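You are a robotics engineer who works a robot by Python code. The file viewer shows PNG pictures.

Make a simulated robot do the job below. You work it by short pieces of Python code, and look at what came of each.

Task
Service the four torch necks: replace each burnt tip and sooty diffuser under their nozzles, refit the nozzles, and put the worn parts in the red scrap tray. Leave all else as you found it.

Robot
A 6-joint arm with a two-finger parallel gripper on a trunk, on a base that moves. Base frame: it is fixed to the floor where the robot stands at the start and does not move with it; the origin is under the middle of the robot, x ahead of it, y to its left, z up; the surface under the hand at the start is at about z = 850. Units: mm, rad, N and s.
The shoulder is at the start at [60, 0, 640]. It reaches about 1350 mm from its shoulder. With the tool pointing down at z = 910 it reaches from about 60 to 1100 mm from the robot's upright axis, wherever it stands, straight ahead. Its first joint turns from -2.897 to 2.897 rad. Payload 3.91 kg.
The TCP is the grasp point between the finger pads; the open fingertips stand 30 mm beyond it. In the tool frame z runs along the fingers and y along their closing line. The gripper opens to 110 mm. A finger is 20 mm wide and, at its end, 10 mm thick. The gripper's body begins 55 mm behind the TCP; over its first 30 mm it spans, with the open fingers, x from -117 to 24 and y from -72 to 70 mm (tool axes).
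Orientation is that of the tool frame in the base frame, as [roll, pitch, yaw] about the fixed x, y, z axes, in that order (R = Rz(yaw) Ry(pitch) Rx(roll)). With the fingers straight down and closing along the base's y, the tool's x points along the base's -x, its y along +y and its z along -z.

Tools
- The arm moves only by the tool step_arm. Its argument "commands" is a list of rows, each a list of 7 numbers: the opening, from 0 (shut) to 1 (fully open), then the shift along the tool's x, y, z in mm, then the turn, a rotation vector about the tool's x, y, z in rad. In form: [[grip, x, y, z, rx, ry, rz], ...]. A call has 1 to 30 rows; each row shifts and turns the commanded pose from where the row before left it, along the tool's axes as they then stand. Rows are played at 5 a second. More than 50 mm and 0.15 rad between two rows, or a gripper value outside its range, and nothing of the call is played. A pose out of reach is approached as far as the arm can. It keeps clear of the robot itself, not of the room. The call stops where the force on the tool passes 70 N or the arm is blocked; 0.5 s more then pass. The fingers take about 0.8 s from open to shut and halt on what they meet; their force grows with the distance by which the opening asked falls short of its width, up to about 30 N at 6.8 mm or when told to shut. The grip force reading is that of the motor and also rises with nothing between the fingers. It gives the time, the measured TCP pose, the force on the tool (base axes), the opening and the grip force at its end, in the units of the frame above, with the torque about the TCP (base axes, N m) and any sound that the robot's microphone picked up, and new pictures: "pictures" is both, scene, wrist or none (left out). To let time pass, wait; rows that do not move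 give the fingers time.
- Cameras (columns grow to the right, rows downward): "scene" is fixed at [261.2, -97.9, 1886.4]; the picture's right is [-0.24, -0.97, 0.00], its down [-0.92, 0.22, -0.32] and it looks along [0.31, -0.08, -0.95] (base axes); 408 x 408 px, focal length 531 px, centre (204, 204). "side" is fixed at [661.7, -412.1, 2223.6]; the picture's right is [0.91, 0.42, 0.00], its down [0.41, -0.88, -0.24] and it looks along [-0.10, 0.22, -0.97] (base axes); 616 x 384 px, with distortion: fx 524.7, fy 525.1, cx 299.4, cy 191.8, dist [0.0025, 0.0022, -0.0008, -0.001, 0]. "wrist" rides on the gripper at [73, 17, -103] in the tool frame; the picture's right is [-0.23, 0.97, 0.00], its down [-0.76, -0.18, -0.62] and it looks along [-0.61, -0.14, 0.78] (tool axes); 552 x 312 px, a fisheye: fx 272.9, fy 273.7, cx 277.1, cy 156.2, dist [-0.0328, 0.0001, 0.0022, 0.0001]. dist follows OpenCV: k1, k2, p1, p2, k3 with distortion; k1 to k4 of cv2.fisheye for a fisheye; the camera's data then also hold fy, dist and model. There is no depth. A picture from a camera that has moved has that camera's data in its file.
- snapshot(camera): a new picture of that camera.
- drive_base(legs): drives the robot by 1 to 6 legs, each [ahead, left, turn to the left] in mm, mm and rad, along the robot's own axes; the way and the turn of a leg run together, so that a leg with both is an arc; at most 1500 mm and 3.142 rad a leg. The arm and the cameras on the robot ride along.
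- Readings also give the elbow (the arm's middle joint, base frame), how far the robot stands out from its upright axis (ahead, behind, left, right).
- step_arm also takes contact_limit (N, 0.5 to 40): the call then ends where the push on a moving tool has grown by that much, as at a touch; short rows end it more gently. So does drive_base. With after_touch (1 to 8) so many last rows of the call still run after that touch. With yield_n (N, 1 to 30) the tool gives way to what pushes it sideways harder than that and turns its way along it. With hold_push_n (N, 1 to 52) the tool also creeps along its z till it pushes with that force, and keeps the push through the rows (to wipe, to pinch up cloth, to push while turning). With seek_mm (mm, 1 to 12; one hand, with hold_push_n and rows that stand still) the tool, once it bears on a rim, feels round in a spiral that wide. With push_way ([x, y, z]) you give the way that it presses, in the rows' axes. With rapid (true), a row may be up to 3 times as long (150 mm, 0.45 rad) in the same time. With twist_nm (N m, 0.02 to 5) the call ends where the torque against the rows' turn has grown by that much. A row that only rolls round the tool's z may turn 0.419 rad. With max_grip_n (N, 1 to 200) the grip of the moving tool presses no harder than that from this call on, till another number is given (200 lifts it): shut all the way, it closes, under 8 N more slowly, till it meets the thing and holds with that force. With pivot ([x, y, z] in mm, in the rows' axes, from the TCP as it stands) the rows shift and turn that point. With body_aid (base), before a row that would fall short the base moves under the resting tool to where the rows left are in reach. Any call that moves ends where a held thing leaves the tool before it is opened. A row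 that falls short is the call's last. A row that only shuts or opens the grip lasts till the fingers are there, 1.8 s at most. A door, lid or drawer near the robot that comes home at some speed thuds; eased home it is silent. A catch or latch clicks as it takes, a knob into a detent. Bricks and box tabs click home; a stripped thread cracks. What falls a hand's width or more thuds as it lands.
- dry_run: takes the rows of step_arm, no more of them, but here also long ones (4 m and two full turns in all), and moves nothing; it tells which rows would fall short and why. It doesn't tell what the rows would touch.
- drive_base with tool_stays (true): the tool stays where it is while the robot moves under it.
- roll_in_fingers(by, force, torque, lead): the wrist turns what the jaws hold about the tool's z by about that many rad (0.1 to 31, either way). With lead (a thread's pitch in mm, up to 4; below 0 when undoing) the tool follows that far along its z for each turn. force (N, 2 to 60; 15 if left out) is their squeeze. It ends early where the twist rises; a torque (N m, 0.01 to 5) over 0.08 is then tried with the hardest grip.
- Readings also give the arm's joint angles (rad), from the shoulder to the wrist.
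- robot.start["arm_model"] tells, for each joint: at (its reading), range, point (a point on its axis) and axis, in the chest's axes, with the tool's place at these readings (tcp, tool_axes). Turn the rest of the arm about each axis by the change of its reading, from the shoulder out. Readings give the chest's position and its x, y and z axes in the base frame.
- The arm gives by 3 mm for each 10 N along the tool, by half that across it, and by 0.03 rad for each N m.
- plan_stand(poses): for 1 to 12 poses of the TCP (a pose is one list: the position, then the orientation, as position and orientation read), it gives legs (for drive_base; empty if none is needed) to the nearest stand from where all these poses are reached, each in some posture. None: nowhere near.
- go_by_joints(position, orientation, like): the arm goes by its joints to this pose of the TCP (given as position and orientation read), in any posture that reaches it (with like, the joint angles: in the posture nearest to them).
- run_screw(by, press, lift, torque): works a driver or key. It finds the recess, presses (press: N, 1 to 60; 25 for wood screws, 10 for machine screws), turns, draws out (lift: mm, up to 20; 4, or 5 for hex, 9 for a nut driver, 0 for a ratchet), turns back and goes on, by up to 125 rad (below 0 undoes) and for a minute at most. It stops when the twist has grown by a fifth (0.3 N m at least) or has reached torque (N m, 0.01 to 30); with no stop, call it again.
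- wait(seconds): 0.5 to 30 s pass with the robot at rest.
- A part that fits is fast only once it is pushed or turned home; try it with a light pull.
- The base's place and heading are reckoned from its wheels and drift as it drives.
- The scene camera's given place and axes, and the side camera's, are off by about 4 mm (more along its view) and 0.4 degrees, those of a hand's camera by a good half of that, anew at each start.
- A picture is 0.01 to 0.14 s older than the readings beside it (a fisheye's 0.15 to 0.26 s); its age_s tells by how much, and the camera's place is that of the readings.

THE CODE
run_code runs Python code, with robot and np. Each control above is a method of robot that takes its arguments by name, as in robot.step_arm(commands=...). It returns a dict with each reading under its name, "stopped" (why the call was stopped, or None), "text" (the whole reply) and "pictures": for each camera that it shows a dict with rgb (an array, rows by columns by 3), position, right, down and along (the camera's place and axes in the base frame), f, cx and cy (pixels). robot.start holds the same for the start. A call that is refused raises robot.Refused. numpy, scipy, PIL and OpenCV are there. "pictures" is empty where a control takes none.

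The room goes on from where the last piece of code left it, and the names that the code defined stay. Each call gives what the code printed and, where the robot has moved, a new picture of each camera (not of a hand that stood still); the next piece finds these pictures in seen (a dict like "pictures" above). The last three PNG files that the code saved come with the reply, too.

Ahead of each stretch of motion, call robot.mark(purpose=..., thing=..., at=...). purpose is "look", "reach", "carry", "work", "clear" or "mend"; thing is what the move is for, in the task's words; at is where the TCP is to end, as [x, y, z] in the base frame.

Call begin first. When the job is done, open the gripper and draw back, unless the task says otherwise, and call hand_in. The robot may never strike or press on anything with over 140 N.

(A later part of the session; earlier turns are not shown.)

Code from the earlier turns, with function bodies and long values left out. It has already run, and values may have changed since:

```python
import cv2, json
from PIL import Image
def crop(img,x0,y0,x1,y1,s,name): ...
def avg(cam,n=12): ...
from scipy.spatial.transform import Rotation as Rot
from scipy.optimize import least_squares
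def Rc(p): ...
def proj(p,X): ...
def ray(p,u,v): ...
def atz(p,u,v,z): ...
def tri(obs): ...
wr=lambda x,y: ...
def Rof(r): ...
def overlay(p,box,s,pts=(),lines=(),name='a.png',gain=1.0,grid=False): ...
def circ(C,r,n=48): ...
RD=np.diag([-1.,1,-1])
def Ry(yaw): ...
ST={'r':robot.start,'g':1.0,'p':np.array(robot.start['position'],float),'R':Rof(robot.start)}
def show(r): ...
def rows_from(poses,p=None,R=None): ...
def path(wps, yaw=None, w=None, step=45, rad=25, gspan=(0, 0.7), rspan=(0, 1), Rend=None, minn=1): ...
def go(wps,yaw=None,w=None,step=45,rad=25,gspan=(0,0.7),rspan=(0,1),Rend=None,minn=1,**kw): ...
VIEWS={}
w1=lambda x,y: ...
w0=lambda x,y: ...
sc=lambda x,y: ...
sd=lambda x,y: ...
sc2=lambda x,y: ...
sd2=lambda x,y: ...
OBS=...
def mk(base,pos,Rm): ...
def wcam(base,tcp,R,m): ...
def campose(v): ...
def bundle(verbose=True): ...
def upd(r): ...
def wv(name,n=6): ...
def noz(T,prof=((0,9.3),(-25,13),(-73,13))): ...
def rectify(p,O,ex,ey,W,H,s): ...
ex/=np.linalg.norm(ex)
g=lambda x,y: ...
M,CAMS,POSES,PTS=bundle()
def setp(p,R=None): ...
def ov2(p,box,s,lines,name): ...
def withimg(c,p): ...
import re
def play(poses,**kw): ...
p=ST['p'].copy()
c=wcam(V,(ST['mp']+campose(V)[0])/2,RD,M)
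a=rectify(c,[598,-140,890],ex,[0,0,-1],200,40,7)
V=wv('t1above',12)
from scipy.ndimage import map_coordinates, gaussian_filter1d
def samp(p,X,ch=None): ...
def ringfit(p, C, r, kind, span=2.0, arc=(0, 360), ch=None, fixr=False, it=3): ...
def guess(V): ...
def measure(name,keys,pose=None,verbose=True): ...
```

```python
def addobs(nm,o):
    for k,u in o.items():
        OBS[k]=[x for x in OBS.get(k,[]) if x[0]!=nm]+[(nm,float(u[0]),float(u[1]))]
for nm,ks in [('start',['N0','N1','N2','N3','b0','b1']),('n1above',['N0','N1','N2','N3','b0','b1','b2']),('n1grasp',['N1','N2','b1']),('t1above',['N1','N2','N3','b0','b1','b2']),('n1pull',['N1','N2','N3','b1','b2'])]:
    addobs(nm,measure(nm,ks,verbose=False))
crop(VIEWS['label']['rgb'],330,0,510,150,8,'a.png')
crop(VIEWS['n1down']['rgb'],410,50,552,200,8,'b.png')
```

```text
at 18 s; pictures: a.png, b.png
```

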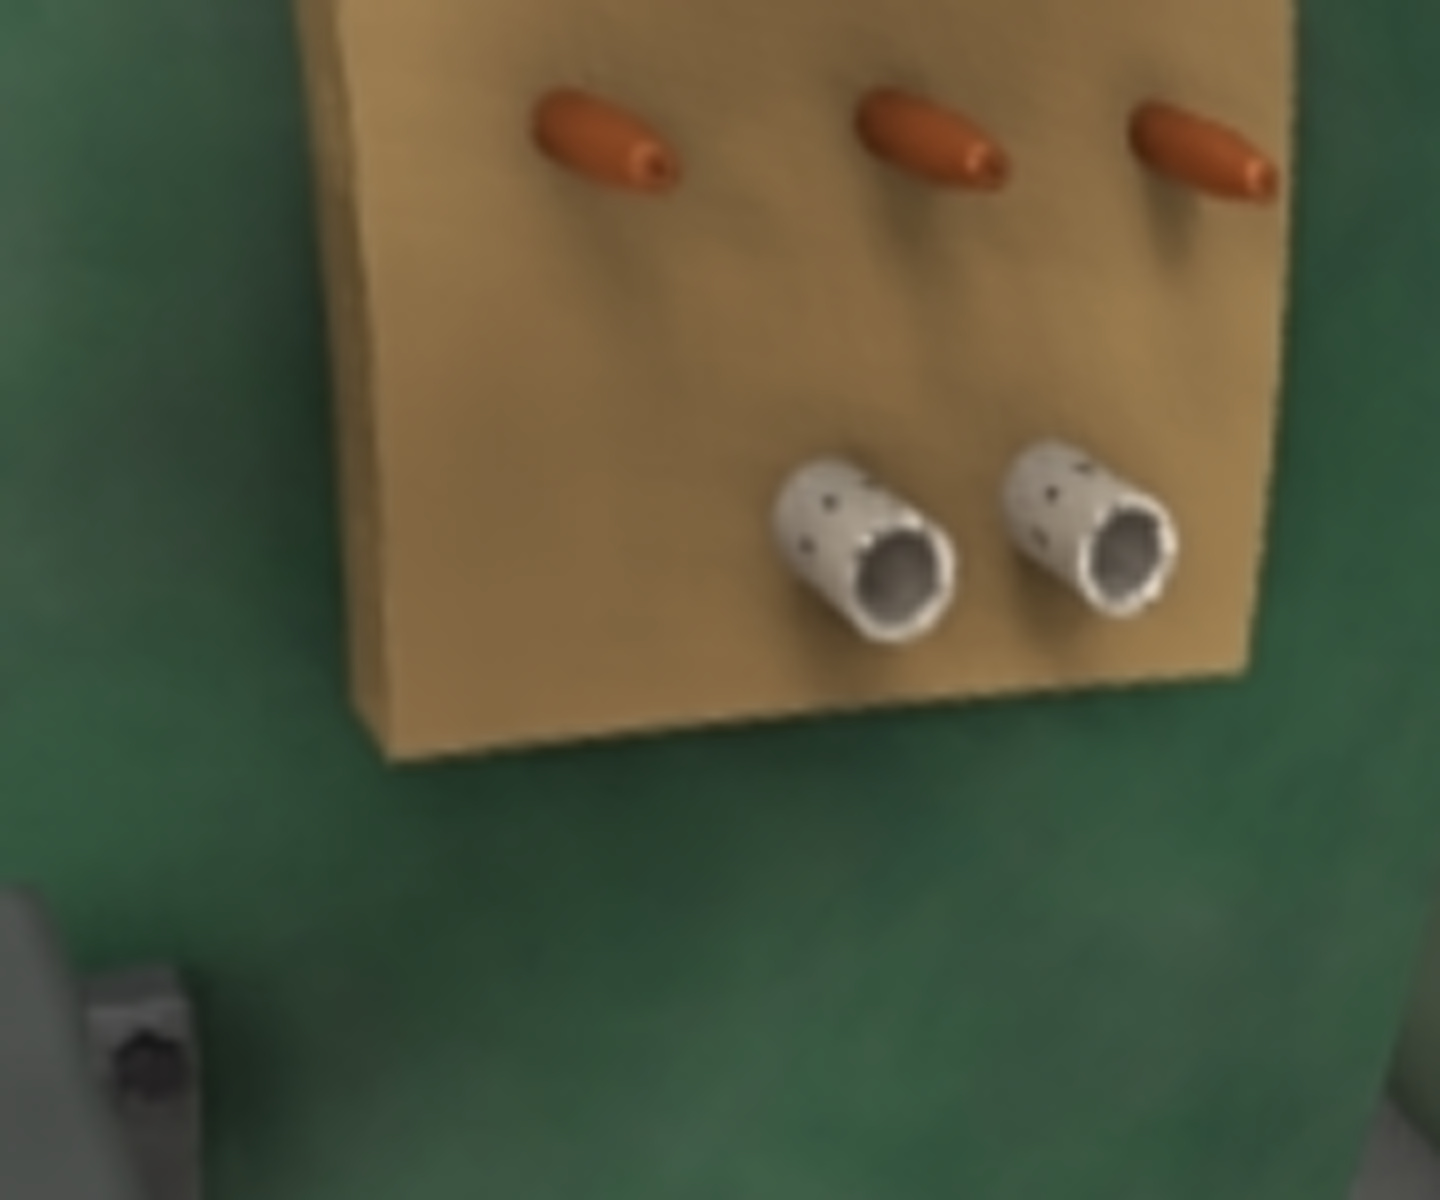

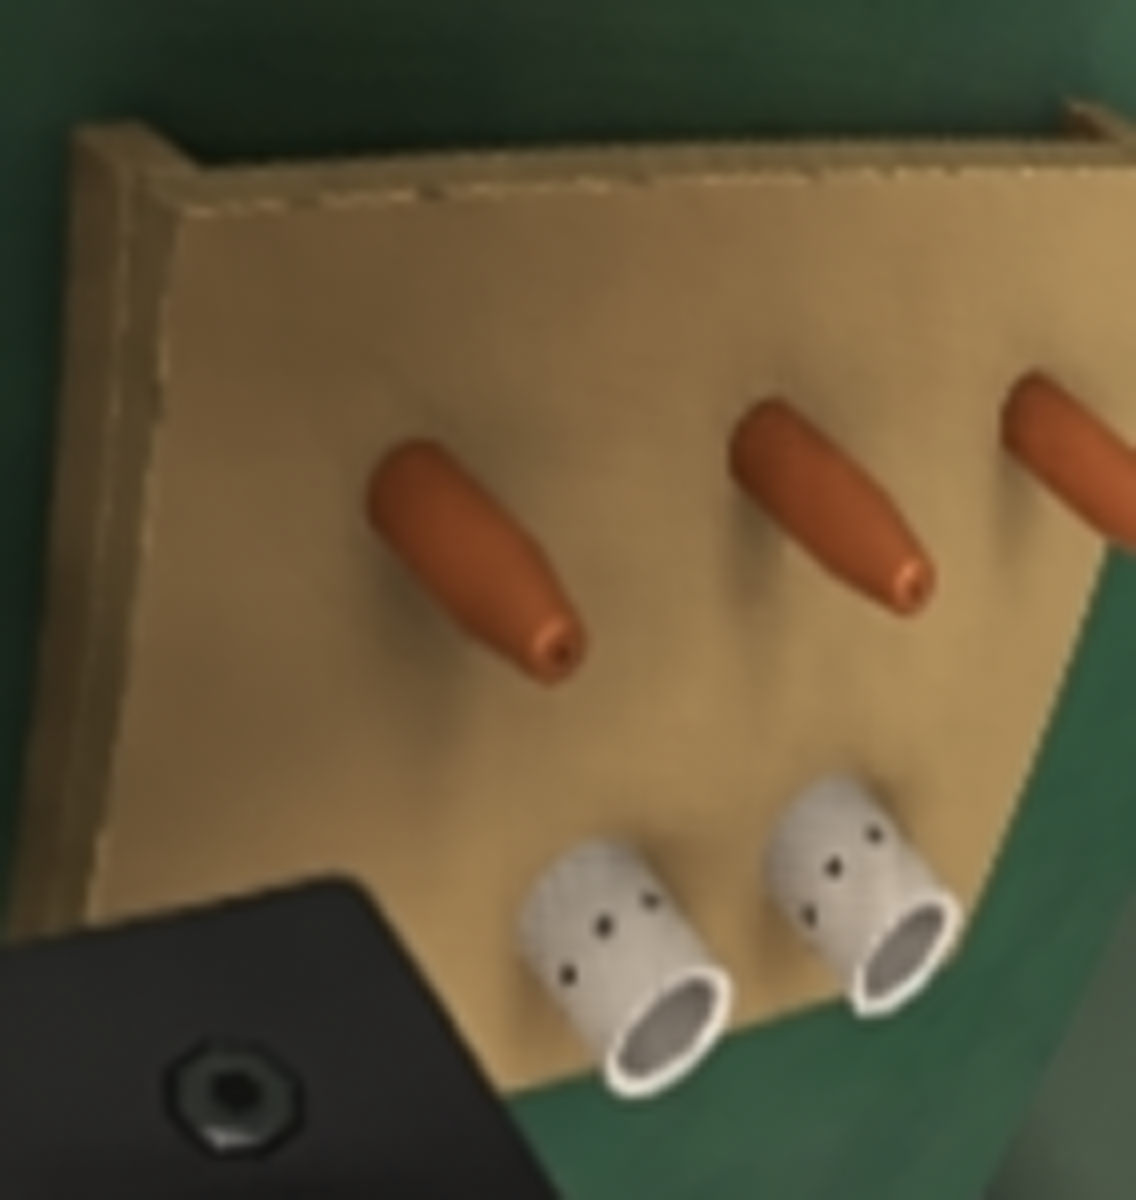

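```python
f=lambda x,y:np.array([330+x/8,y/8])
addobs('label',{'T2':f(657,167),'T1':f(993,168),'T0':f(1267,182),'D1':f(898,578),'D0':f(1126,556),'c1':f(388,763),'c0':f(1248,672),'b1':f(149,1067)})
f=lambda x,y:np.array([410+x/8,50+y/8])
addobs('n1down',{'T2':f(560,651),'T1':f(914,587),'D1':f(668,1029),'D0':f(905,952),'c2':f(183,213)})
f=lambda x,y:np.array([400+x/8,50+y/8])
addobs('n1set',{'T2':f(742,762),'T1':f(1098,681),'D1':f(820,1129),'D0':f(1057,1041),'c2':f(352,293)})
addobs('label',{'b2':np.array([552-(210+1290/6),312-(110+183/6)])})
for k in['T0','T1','T2']: OBS[k]=[o for o in OBS[k] if o[0] not in('scene','side') ]+([o for o in OBS[k] if o[0]=='scene'])
M,CAMS,POSES,PTS=bundle()
N=[PTS['N%d'%i].copy() for i in range(4)]
c=CAMS['t1above']
def stack(T,prof): return [circ([T[0],T[1],z],r) for z,r in prof]
overlay(c,(235,35,315,125),12,lines=stack(N[0],[(1038,3),(1027,5),(1010,5),(1007,9),(985,9),(968,12.5)]),name='a.png',gain=1.5)
overlay(CAMS['n1set'],(450,100,552,210),11,lines=stack(PTS['T2'],[(PTS['T2'][2],3),(PTS['T2'][2]-11,5),(PTS['c2'][2],5)])+stack(PTS['D1'],[(PTS['D1'][2],9),(PTS['D1'][2],7),(PTS['c2'][2],9)]),name='b.png')
```

```text
cost 36.32456285985037 154 mount [-1.77  0.9   0.07] [-1.26  1.17  1.19] fing [-0.74 -0.05  0.96]
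label [ 459.42 -134.03 1032.88] [ 459.6 -133.7 1034.4] [ 460.94 -133.42 1034.58]
n1above [ 579.3  -112.68 1100.44] [ 577.4 -113.8 1102.5] [ 578.62 -112.83 1101.44]
n1down [ 412.64 -134.33  915.12] [ 412.9 -134.8  915.1] [ 413.3  -134.24  915.41]
n1grasp [ 585.87 -115.44 1017.32] [ 585.6 -115.6 1016.8] [ 585.06 -114.3  1017.26]
n1pull [ 584.13 -113.66 1028.35] [ 585.2 -113.6 1029.3] [ 582.85 -113.69 1027.94]
n1set [ 413.71 -133.27  897.76] [ 414.1 -132.9  897.9] [ 412.72 -133.38  895.38]
start [ 560.31  114.32 1216.39] [ 560.7  114.9 1215.9] [ 560.06  114.05 1216.21]
t1above [ 581.25 -112.3  1078.96] [ 581.7 -112.5 1078.3] [ 581.95 -113.25 1077.89]
N0 [ 583.78 -114.09 1042.81]
N1 [ 582.37 -193.93 1042.84]
N2 [ 580.92 -273.75 1042.83]
N3 [ 579.44 -353.57 1042.82]
b0 [645.18 -73.75 863.88]
b1 [585.6  -72.27 863.81]
b2 [ 578.81 -395.35  863.89]
c0 [538.96 126.96 869.32]
c1 [535.99 -33.68 869.17]
c2 [415.64 -30.94 869.4 ]
c3 [419.25 129.57 869.32]
D0 [506.13  79.51 890.3 ]
D1 [506.53  37.58 890.24]
T0 [448.49  98.63 895.46]
T1 [447.39  48.63 895.38]
T2 [446.39  -1.53 895.32]
at 18 s; pictures: a.png, b.png
```

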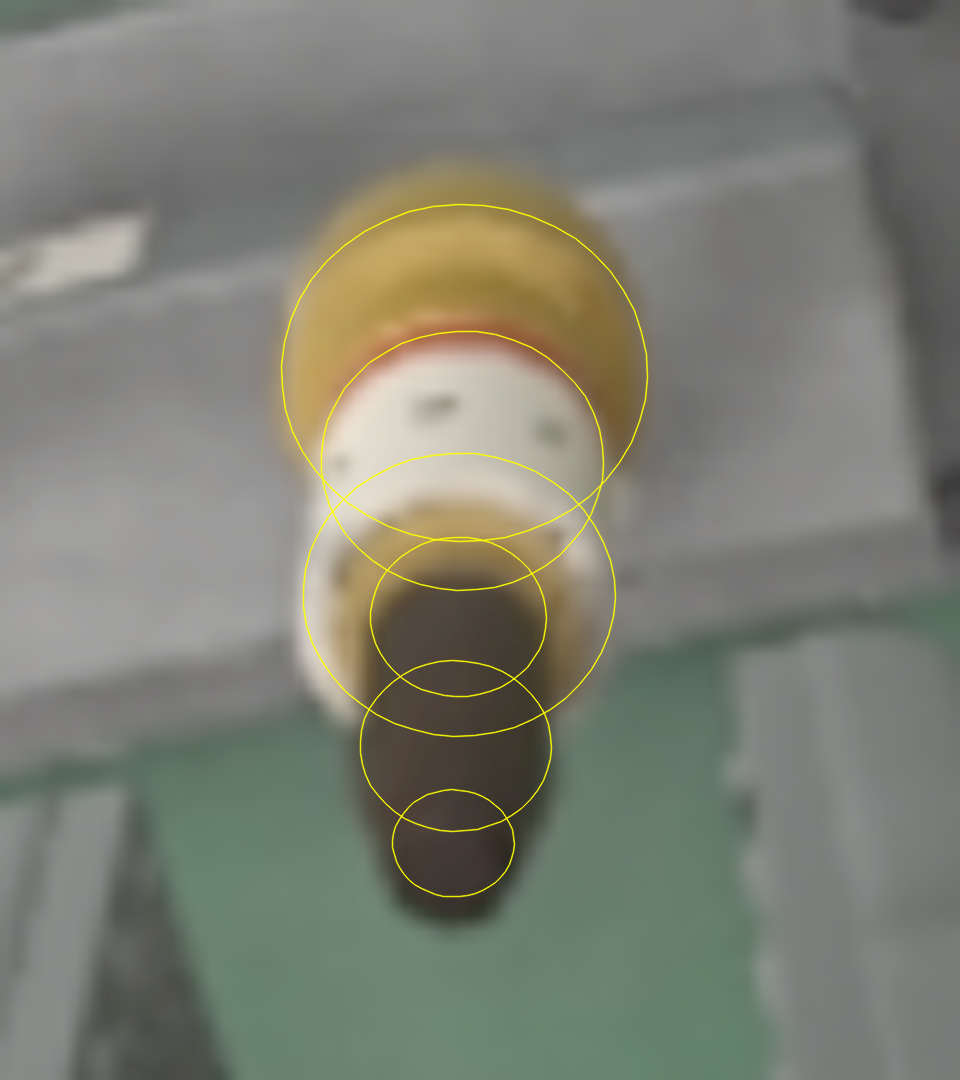

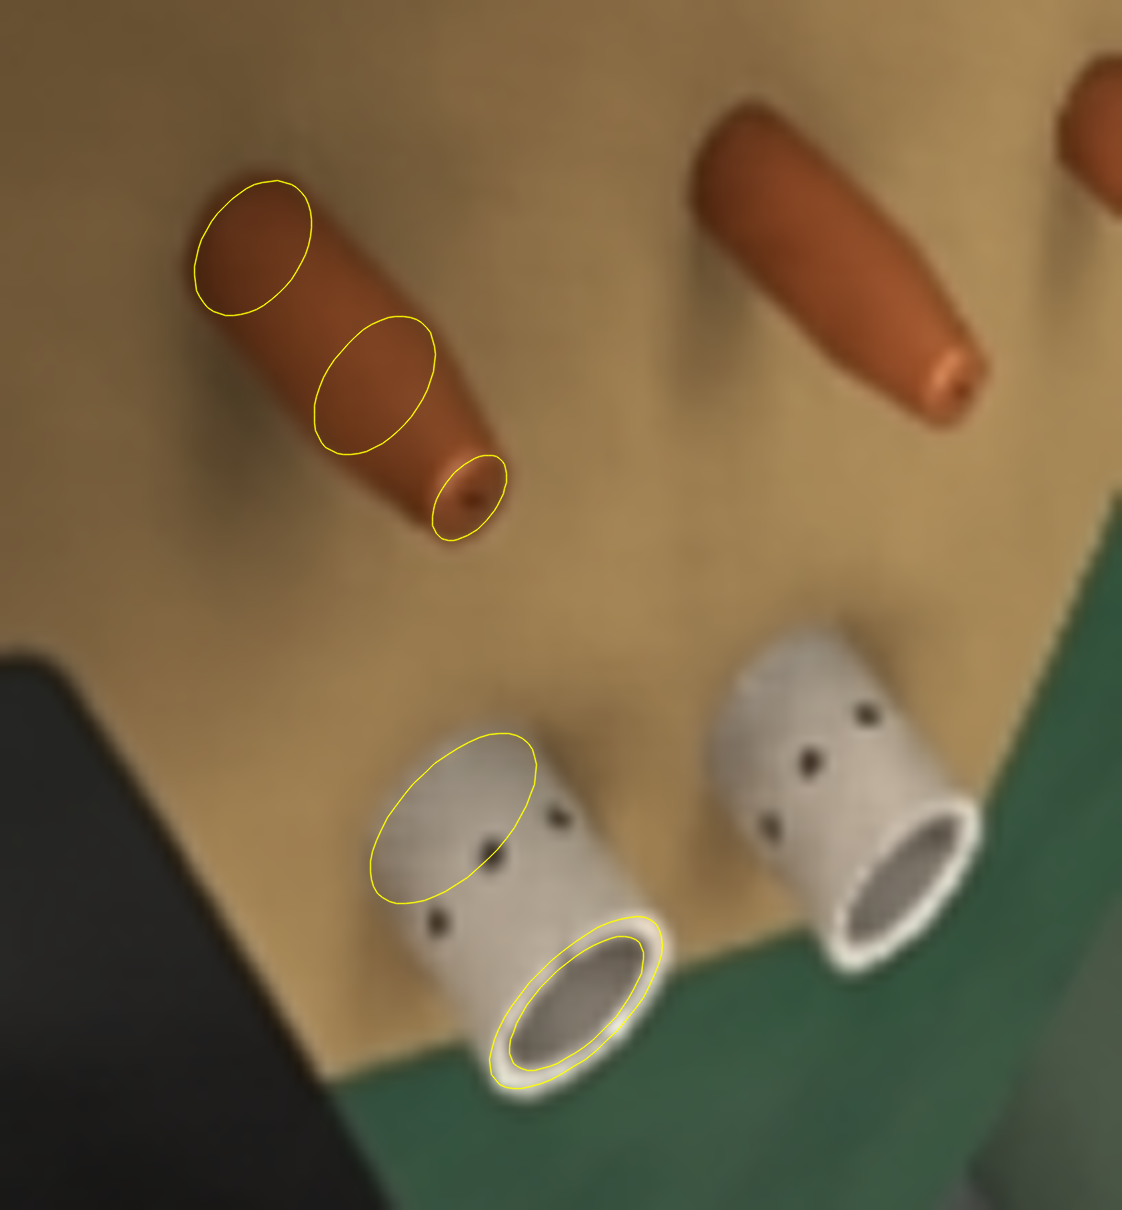

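```python
def locate(name,keys,verbose=True,extra=()):
    V=VIEWS[name];t0,R0=guess(V);t0=0.5*t0+0.5*V['tcp'];t,R=t0,R0
    for it in range(2):
        o=measure(name,keys,(t,R),verbose=False)
        def res(x):
            c=wcam(V,t0+x[:3],Rot.from_rotvec(x[3:]).as_matrix()@R0,M)
            r=[x[:3]/0.8,x[3:]/0.002]
            for k,u in o.items(): r.append((proj(c,PTS[k])[0]-u)/(0.2 if k[0] in 'ND' else 0.35))
            for X,u,s in extra: r.append((proj(c,X)[0]-u)/s)
            return np.concatenate(r)
        s=least_squares(res,np.zeros(6),loss='soft_l1',x_scale='jac');t=t0+s.x[:3];R=Rot.from_rotvec(s.x[3:]).as_matrix()@R0
    POSES[name]=(t,R);CAMS[name]=wcam(V,t,R,M)
    if verbose: print('   LOC',name,'tcp',t,'tips',t+30*R[:,2],'tilt',R[:2,2]*1000,'read',V['tcp'],'cost %.1f'%s.cost,list(o))
    return t,R
NECK=[(1041,3),(1030,5.5),(1014.5,5.5),(1014.5,7),(1009,9.5),(987,9.5),(968,12.5)]
r=go([[584.5,-114.8,1065],[584.5,-114.8,1046]],w=22)
V=wv('t1grasp',8)
t,R=locate('t1grasp',['N1','N2','N3','b0','b1','b2'])
overlay(CAMS['t1grasp'],(225,45,325,150),10,lines=stack(N[0],NECK),pts=[t+R@[0,0,z] for z in(30,20,10,0)],name='a.png',gain=1.5)
```

```text
t 18.7 pos [582.7, -113.6, 1049.1] yaw -0.001 zax [-0.004, 0.0056] F [-0.3, -0.1, -0.8] T [-0.01, 0.0, 0.01] w 22.0 gf 0.1 j7 -0.216 stop None
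   > joints allow a turn about the tool's z of: [3.142, -2.793]
   cmd [ 584.5 -114.8 1046. ] meas-cmd [-1.8  1.2  3.1]
   cam-cmd [-2.22  0.53  2.42] rot [ 6.25  2.45 -4.26]
   LOC t1grasp tcp [ 582.38 -113.82 1048.77] tips [ 582.23 -113.66 1018.77] tilt [-5.12  5.54] read [ 582.7 -113.6 1049.1] cost 0.9 ['N1', 'N2', 'N3', 'b0', 'b1', 'b2']
at 19 s; pictures: scene, wrist, side, a.png
```

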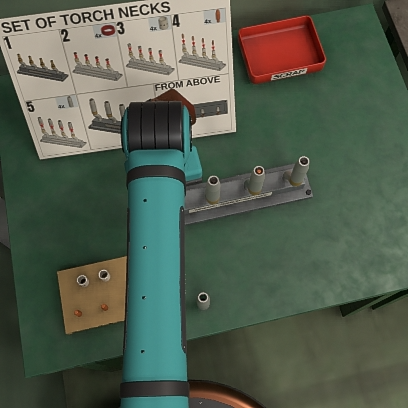

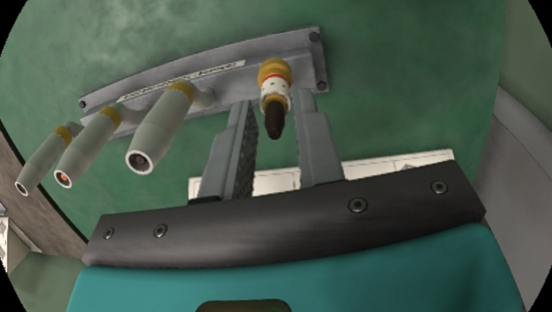

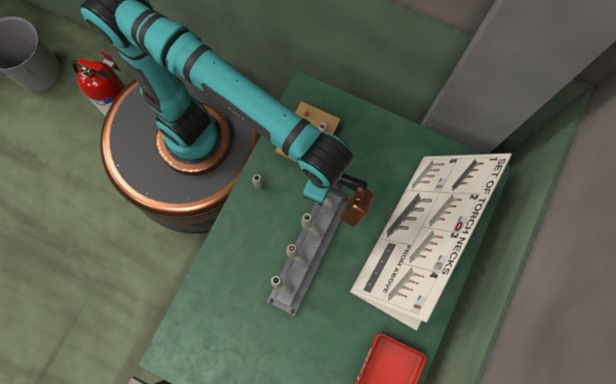

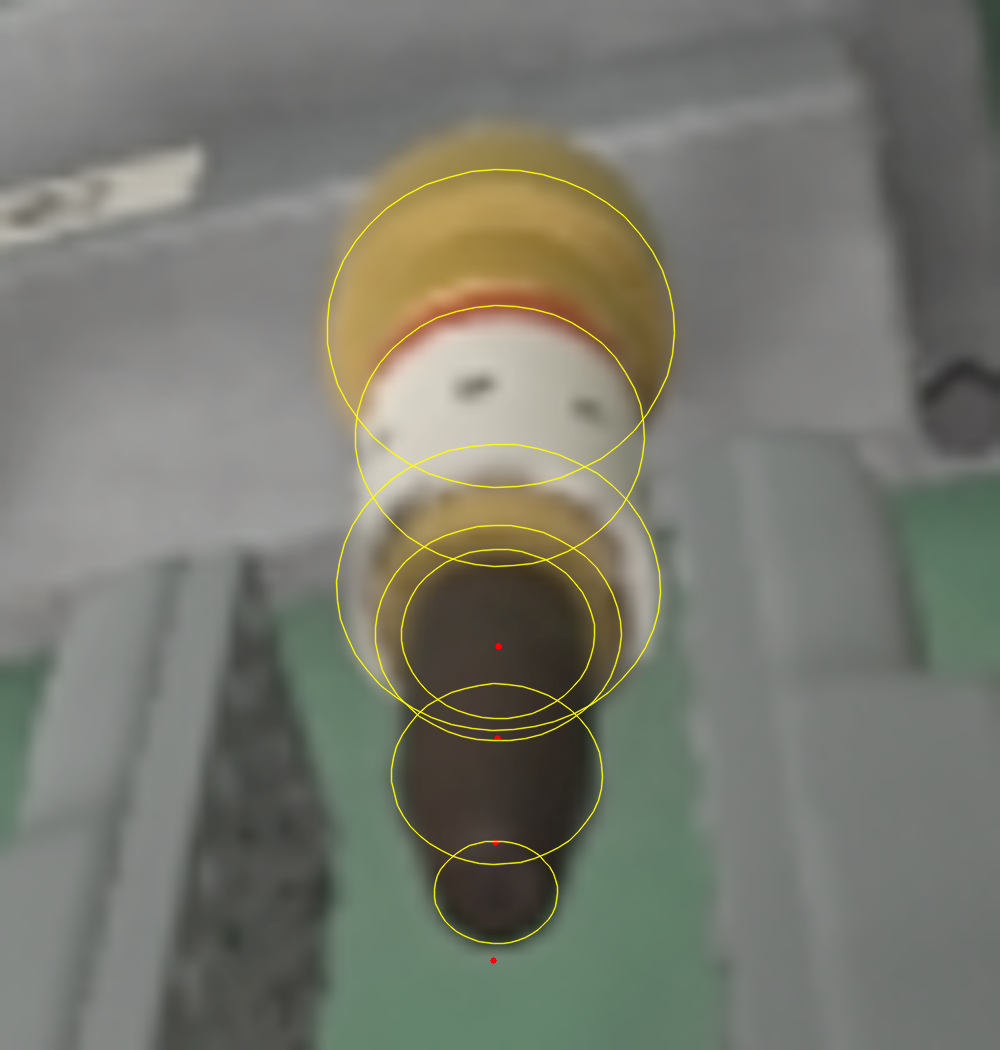

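```python
q=ST['p']+[1.5,-0.4,-0.3]
r=play([(q,RD,20/110),(q,RD,16/110),(q,RD,0.0)])
V=wv('t1held',8)
t,R=locate('t1held',['N1','N2','N3','b1','b2'])
robot.mark(purpose='work',thing='burnt tip of neck 1',at=[583.8,-114.1,1056])
r=play([(q+[0,0,1.5*i],RD,0.0) for i in range(1,7)],contact_limit=14)
V=wv('t1pull',8)
t,R=locate('t1pull',['N1','N2','N3','b1','b2'])
def strip(names,box=(240,50,310,150),s=7,name='a.png',gain=1.5):
    x0,y0,x1,y1=box
    im=np.hstack([cv2.resize(VIEWS[k]['rgb'][y0:y1,x0:x1],None,fx=s,fy=s,interpolation=cv2.INTER_CUBIC) for k in names])
    Image.fromarray((255*(im/255.)**(1/gain)).astype(np.uint8)).save(name)
strip(['t1grasp','t1held','t1pull'])
```

```text
t 19.7 pos [583.7, -115.0, 1048.2] yaw 0.001 zax [0.003, 0.0046] F [0.2, 0.0, 0.2] T [-0.01, 0.02, -0.02] w 9.5 gf 30.3 j7 -0.218 stop None
   > mean force: [0.12, 0.58, 0.29]
   > joints allow a turn about the tool's z of: [3.142, -2.793]
   cmd [ 586.  -115.2 1045.7] meas-cmd [-2.3  0.2  2.5]
   cam-cmd [-2.02  1.2   2.34] rot [ 3.45  0.09 -0.7 ]
   LOC t1held tcp [ 584.03 -114.44 1048.28] tips [ 584.08 -114.32 1018.28] tilt [1.62 4.1 ] read [ 583.7 -115.  1048.2] cost 0.5 ['N1', 'N2', 'N3', 'b1', 'b2']
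t 21.3 pos [585.5, -116.4, 1056.3] yaw 0.001 zax [0.003, 0.0046] F [0.3, -0.9, -0.8] T [-0.01, 0.01, 0.0] w 9.5 gf 29.8 j7 -0.216 stop None
   > joints allow a turn about the tool's z of: [3.142, -2.793]
   cmd [ 586.  -115.2 1054.7] meas-cmd [-0.5 -1.2  1.6]
   cam-cmd [-0.54  0.97  3.32] rot [ 4.2  -3.92 -2.24]
   LOC t1pull tcp [ 584.55 -114.3  1056.37] tips [ 584.61 -114.16 1026.37] tilt [1.82 4.77] read [ 585.5 -116.4 1056.3] cost 3.4 ['N1', 'N2', 'N3', 'b1', 'b2']
at 21 s; pictures: scene, wrist, side, a.png
```

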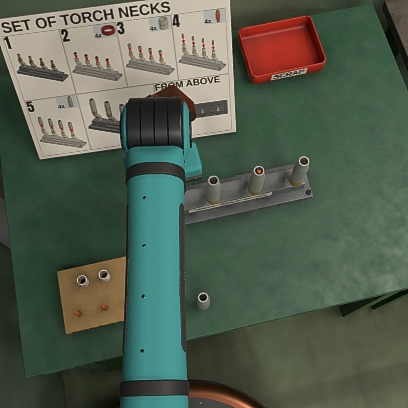

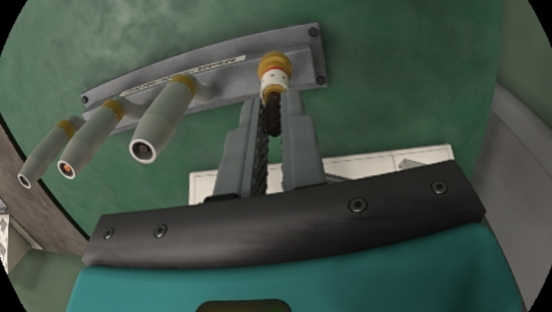

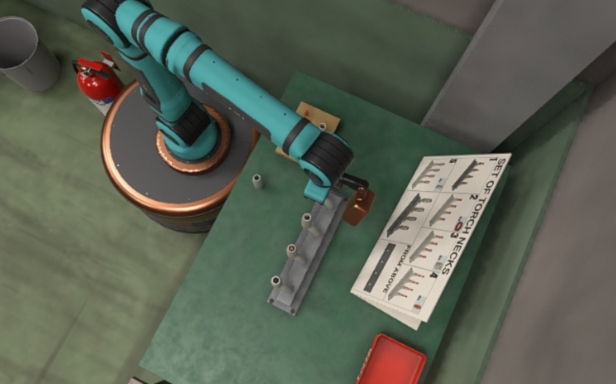

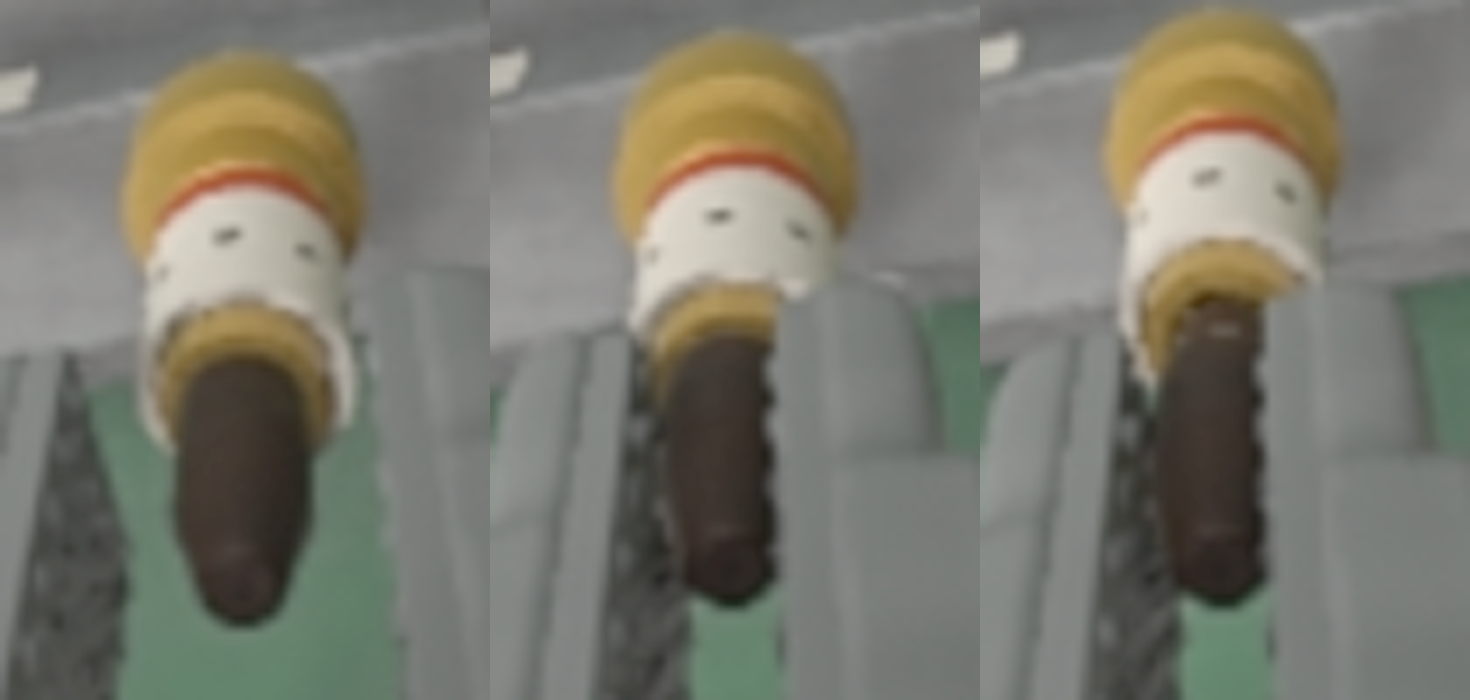

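```python
sc_,sd_=CAMS['scene'],CAMS['side']
print(tri([(sc_,220+272/8,612/8),(sd_,330+196/4,140+777/4)]),tri([(sc_,220+157/8,238/8),(sd_,330+382/4,140+868/4)]))
for z in (885,890): print([atz(sc_,220+u/8,v/8,z) for u,v in [(157,238),(715,128),(845,485),(272,612)]])
print('base corner',atz(sc_,220+280/8,668/8,849))
AM=robot.start['arm_model'];CH=np.array([61.5,0,640.3]);CA=np.array(robot.start['chest axes']).T
def fk(q):
    P=[np.array(x,float) for x in AM['point']]+[np.array(AM['tcp'],float)];A=[np.array(a,float) for a in AM['axis']];T=np.array(AM['tool_axes'],float).T
    for i in range(7):
        if np.linalg.norm(A[i])<0.5: continue
        Q=Rot.from_rotvec(A[i]/np.linalg.norm(A[i])*(q[i]-AM['at'][i])).as_matrix()
        for j in range(i+1,8): P[j]=P[i]+Q@(P[j]-P[i])
        for j in range(i+1,7): A[j]=Q@A[j]
        T=Q@T
    return [CH+CA@x for x in P],CA@T
def ik(p,R,q0):
    idx=[0,1,3,4,5,6]
    def f(x):
        q=np.zeros(7);q[idx]=x;P,T=fk(q);return np.r_[P[7]-p,200*Rot.from_matrix(T@R.T).as_rotvec()]
    s=least_squares(f,np.array(q0)[idx]);q=np.zeros(7);q[idx]=s.x;return q
for tgt in ([880,-450,905],[880,-450,900]):
    q=ik(np.array(tgt,float)+[0,0,4.5],RD,ST['r']['joint angles']);P,T=fk(q);print(q,P[3],P[4],P[5])
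    a,b=P[4],P[5]
    for n in N:
        s=np.clip((n-a)@(b-a)/((b-a)@(b-a)),0,1);print('  dist forearm axis',np.linalg.norm(a+s*(b-a)-n))
print(fk(ST['r']['joint angles'])[0][7])
```

```text
(array([ 855.84, -356.89,  884.78]), [array([-0.,  0.]), array([-0.,  0.])]) (array([ 979.6 , -358.52,  885.68]), [array([-0.,  0.]), array([-0.1,  0. ])])
[array([ 980.02, -358.79,  885.  ]), array([ 976.96, -521.47,  885.  ]), array([ 855.72, -519.72,  885.  ]), array([ 855.67, -356.88,  885.  ])]
[array([ 976.41, -357.49,  890.  ]), array([ 973.37, -519.35,  890.  ]), array([ 852.73, -517.62,  890.  ]), array([ 852.69, -355.59,  890.  ])]
base corner [ 859.22 -363.38  849.  ]
[ 0.5   0.63  0.    0.99  0.    1.53 -0.5 ] [ 398.89 -186.11 1092.7 ] [ 554.05 -271.25 1131.08] [ 880.02 -449.93 1114.5 ]
  dist forearm axis 182.68690952840862
  dist forearm axis 120.69015949054094
  dist forearm axis 87.7101931889445
  dist forearm axis 104.37647032016328
[ 0.5   0.63  0.    1.    0.    1.52 -0.5 ] [ 398.73 -186.02 1092.86] [ 554.2  -271.33 1129.57] [ 880.02 -449.93 1109.5 ]
  dist forearm axis 182.00929706289224
  dist forearm axis 119.6089229351336
  dist forearm axis 85.95264926720711
  dist forearm axis 102.64960850415233
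[ 581.97 -114.92 1060.65]
at 21 s; pictures: none, as the robot has not moved
```

```python
robot.mark(purpose='carry',thing='burnt tip of neck 1',at=[895,-450,905])
p=ST['p'].copy()
r=go([p+[0,0,24]],step=15)
V=wv('t1out',10)
t,R=locate('t1out',['N1','N2','N3','b0','b1','b2'])
overlay(CAMS['t1out'],(235,40,315,145),11,name='a.png',gain=1.5)
r=go([[p[0],p[1],1115],[760,-390,1105],[895,-450,1030],[895,-450,915]],rad=[20,80,60])
V=wv('tray1',6)
crop(V['rgb'],150,0,420,210,4,'b.png')
```

```text
t 22.2 pos [583.7, -115.0, 1081.7] yaw 0.001 zax [0.003, 0.0046] F [-1.2, 0.0, -0.1] T [-0.03, 0.0, 0.04] w 9.5 gf 30.4 j7 -0.218 stop None
   > joints allow a turn about the tool's z of: [3.142, -2.793]
   cmd [ 586.  -115.2 1078.7] meas-cmd [-2.3  0.2  3. ]
   cam-cmd [-2.28  1.05  4.01] rot [ 5.22 -1.34 -1.24]
   LOC t1out tcp [ 583.65 -114.39 1080.46] tips [ 583.71 -114.25 1050.46] tilt [2.02 4.67] read [ 583.7 -115.  1081.7] cost 2.0 ['N1', 'N2', 'N3', 'b0', 'b1', 'b2']
t 26.3 pos [894.3, -449.2, 916.1] yaw 0.001 zax [-0.005, 0.0016] F [0.0, 0.1, -0.3] T [-0.03, 0.03, -0.02] w 9.5 gf 30.0 j7 -0.494 stop None
   > joints allow a turn about the tool's z of: [3.491, -2.443]
   cmd [ 895. -450.  915.] meas-cmd [-0.7  0.8  1.1]
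   cam-cmd [-1.09  1.08  2.47] rot [ 1.37  1.46 -2.27]
at 26 s; pictures: scene, wrist, side, a.png, b.png
```

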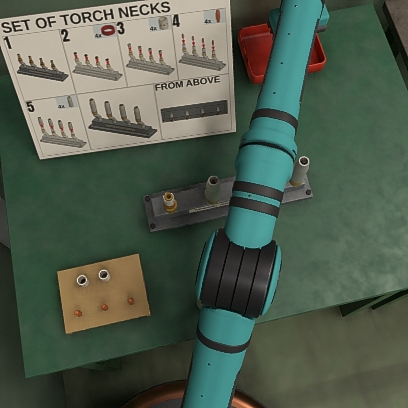

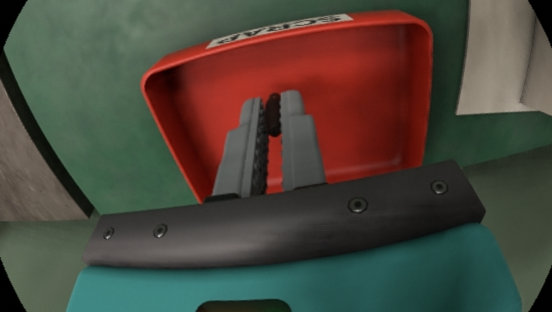

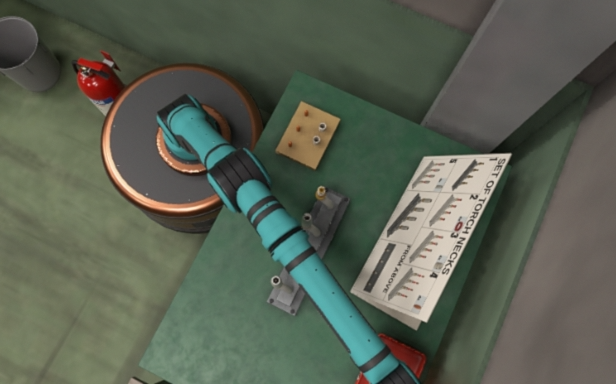

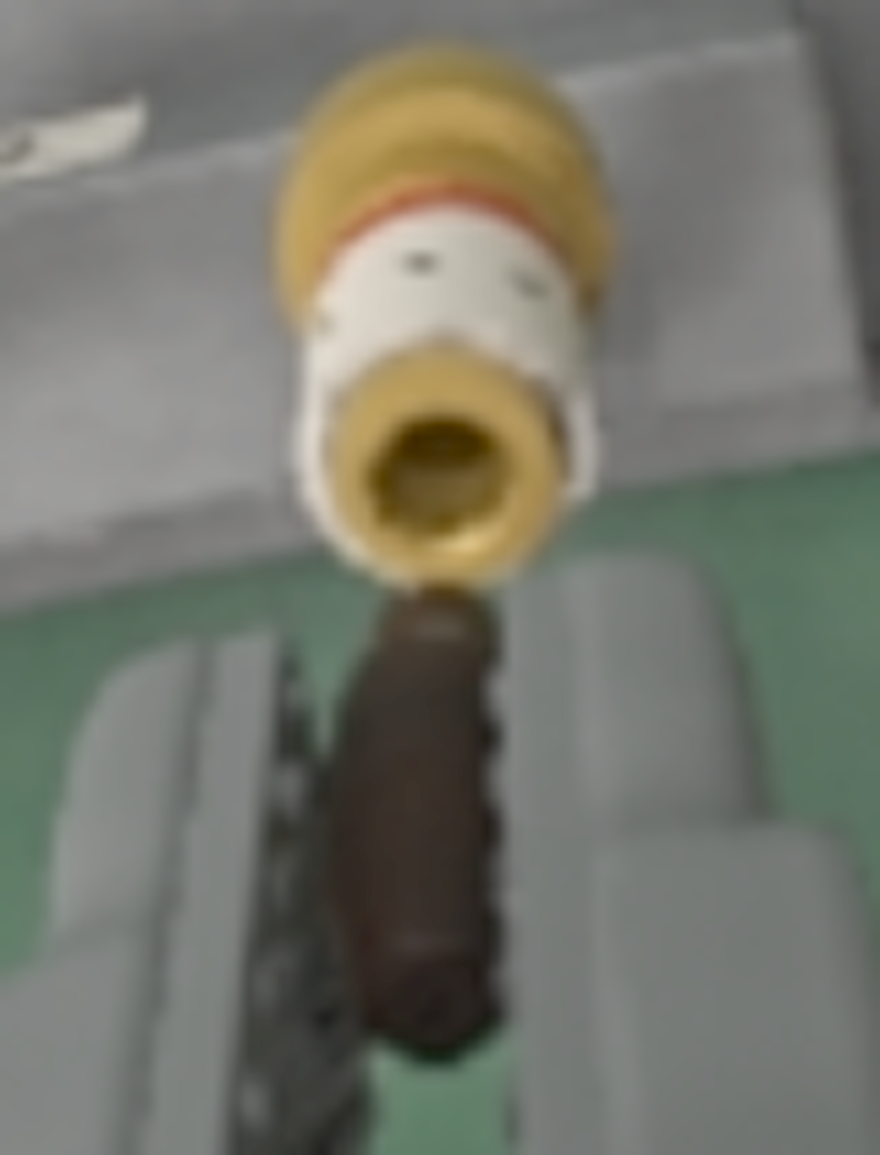

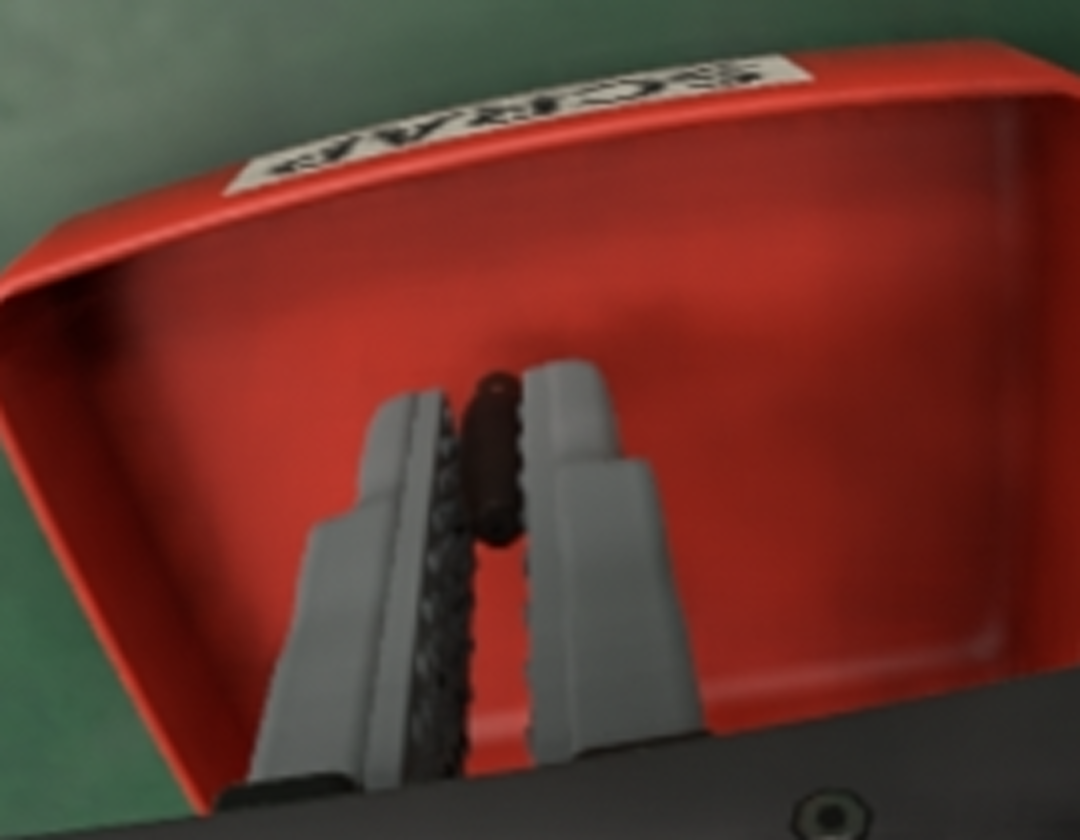

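```python
p=np.array([895,-450,901.])
r=play([(p+[0,0,6],RD,0),(p,RD,0),(p,RD,0),(p,RD,24/110)])
robot.mark(purpose='reach',thing='new tip',at=[446.4,-1.5,902])
T=PTS['T2']
r=go([[895,-450,1040],[760,-390,1105],[560,-150,1105],[T[0]+0.7,T[1]-0.7,1060],[T[0]+0.7,T[1]-0.7,901]],rad=[60,80,60,60],w=22)
V=wv('T2grasp',8)
t,R=locate('T2grasp',['D0','D1'])
TIP=lambda zb:[(zb+26.5,3),(zb+15.5,5),(zb,5)]
overlay(CAMS['T2grasp'],(225,65,325,160),10,lines=stack(T,TIP(868.8)),pts=[t+R@[0,0,z] for z in(30,20,10,0)],name='a.png',gain=1.3)
S1=avg('scene',4);crop(S1['rgb'],220,0,350,100,6,'b.png')
```

```text
t 27.4 pos [894.0, -448.3, 903.6] yaw 0.001 zax [-0.006, 0.0016] F [-0.2, 0.2, 0.2] T [0.01, 0.0, -0.02] w 24.3 gf 0.1 j7 -0.494 stop None
   > mean force: [-0.13, 0.1, -0.1]
   > joints allow a turn about the tool's z of: [3.491, -2.443]
   cmd [ 895. -450.  901.] meas-cmd [-1.   1.7  2.6]
t 33.2 pos [444.3, -1.6, 904.9] yaw 0.001 zax [-0.002, -0.0006] F [0.8, 0.1, -0.1] T [0.02, 0.0, -0.03] w 22.4 gf 0.1 j7 -0.002 stop None
   > joints allow a turn about the tool's z of: [2.967, -2.967]
   cmd [447.09  -2.23 901.  ] meas-cmd [-2.79  0.63  3.9 ]
   cam-cmd [-1.05  1.1   5.74] rot [-1.75  1.2  -2.09]
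   LOC T2grasp tcp [468.66   9.91 878.68] tips [468.6    9.9  848.68] tilt [-1.86 -0.51] read [444.3  -1.6 904.9] cost 118.3 ['D0', 'D1']
at 33 s; pictures: scene, wrist, side, a.png, b.png
```

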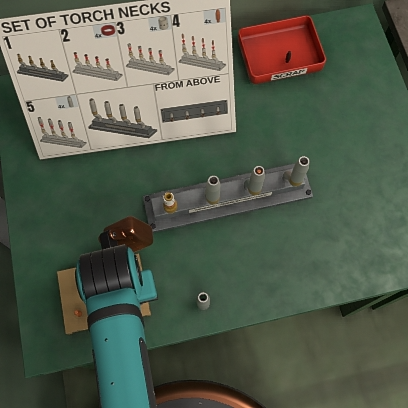

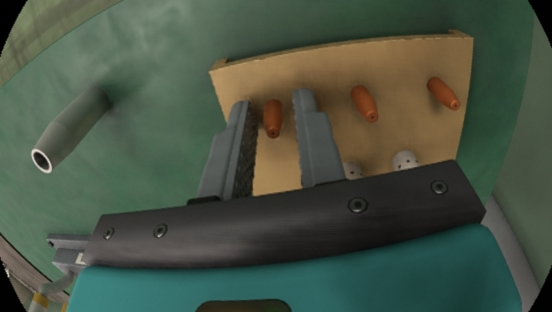

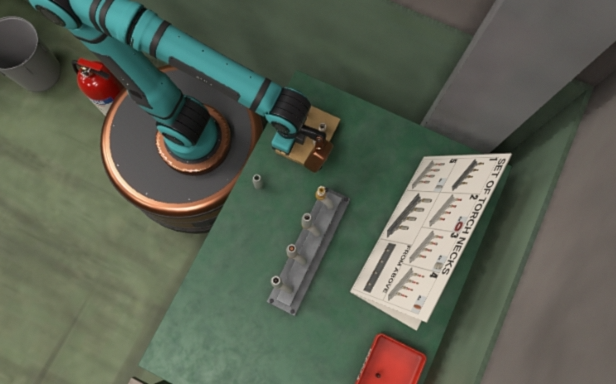

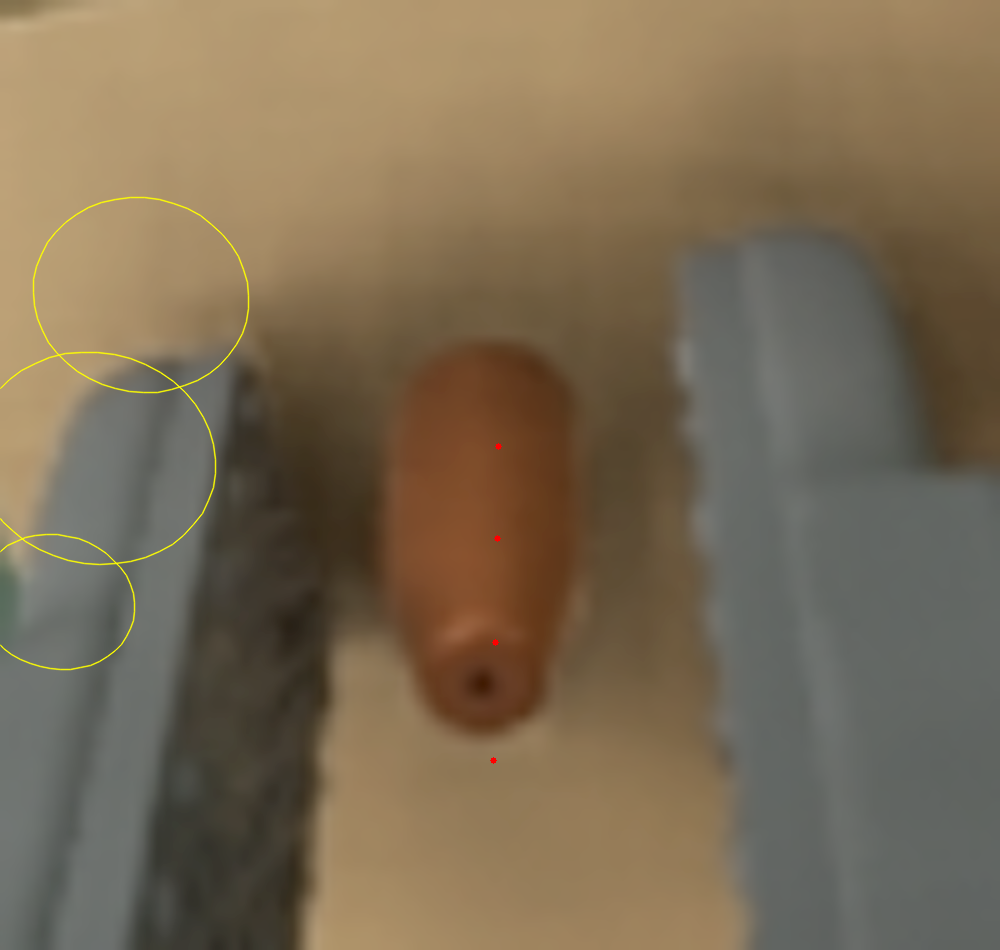

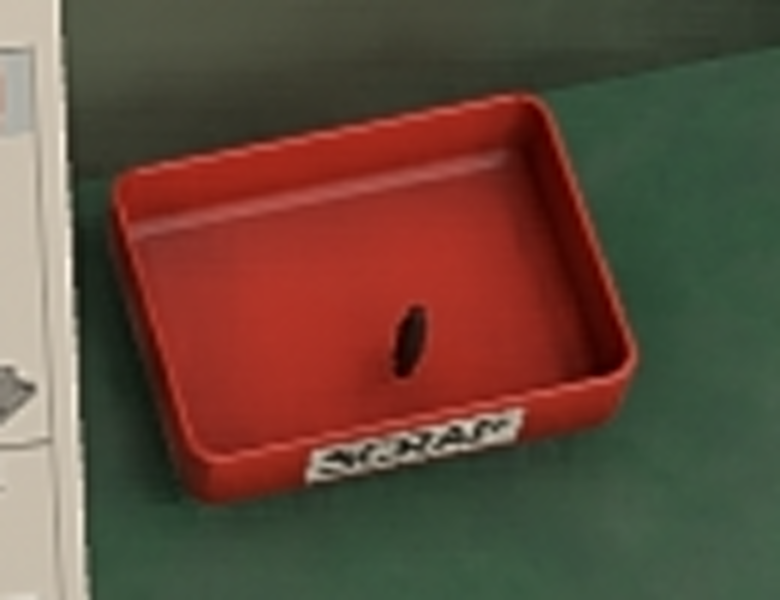

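```python
crop(V['rgb'],195,20,490,150,5,'a.png')
def darkspot(p,u,rad=2.5):
    im=cv2.resize(p['rgb'][int(u[1])-6:int(u[1])+7,int(u[0])-6:int(u[0])+7].astype(np.float32).mean(2),None,fx=10,fy=10,interpolation=cv2.INTER_CUBIC)
    d=cv2.GaussianBlur(im,(0,0),5)-cv2.GaussianBlur(im,(0,0),16)
    yy,xx=np.mgrid[:130,:130];U=np.stack([int(u[0])-6+(xx+.5)/10,int(u[1])-6+(yy+.5)/10],-1)
    d[np.linalg.norm(U-u,axis=-1)>rad]=1e9;i=np.unravel_index(d.argmin(),d.shape);return U[i]
c=wcam(V,*guess(V),M)
for k in['T0','T1','T2','c2','c3']:
    u=proj(c,PTS[k])[0];print(k,u,darkspot(V,u))
```

```text
T0 [455.75 103.86] [455.75 105.75]
T1 [373.64 114.87] [372.65 117.15]
T2 [274.87 130.81] [273.45 132.85]
c2 [210.23  70.07] [210.35  69.75]
c3 [474.62  37.44] [472.45  36.25]
at 33 s; pictures: a.png
```

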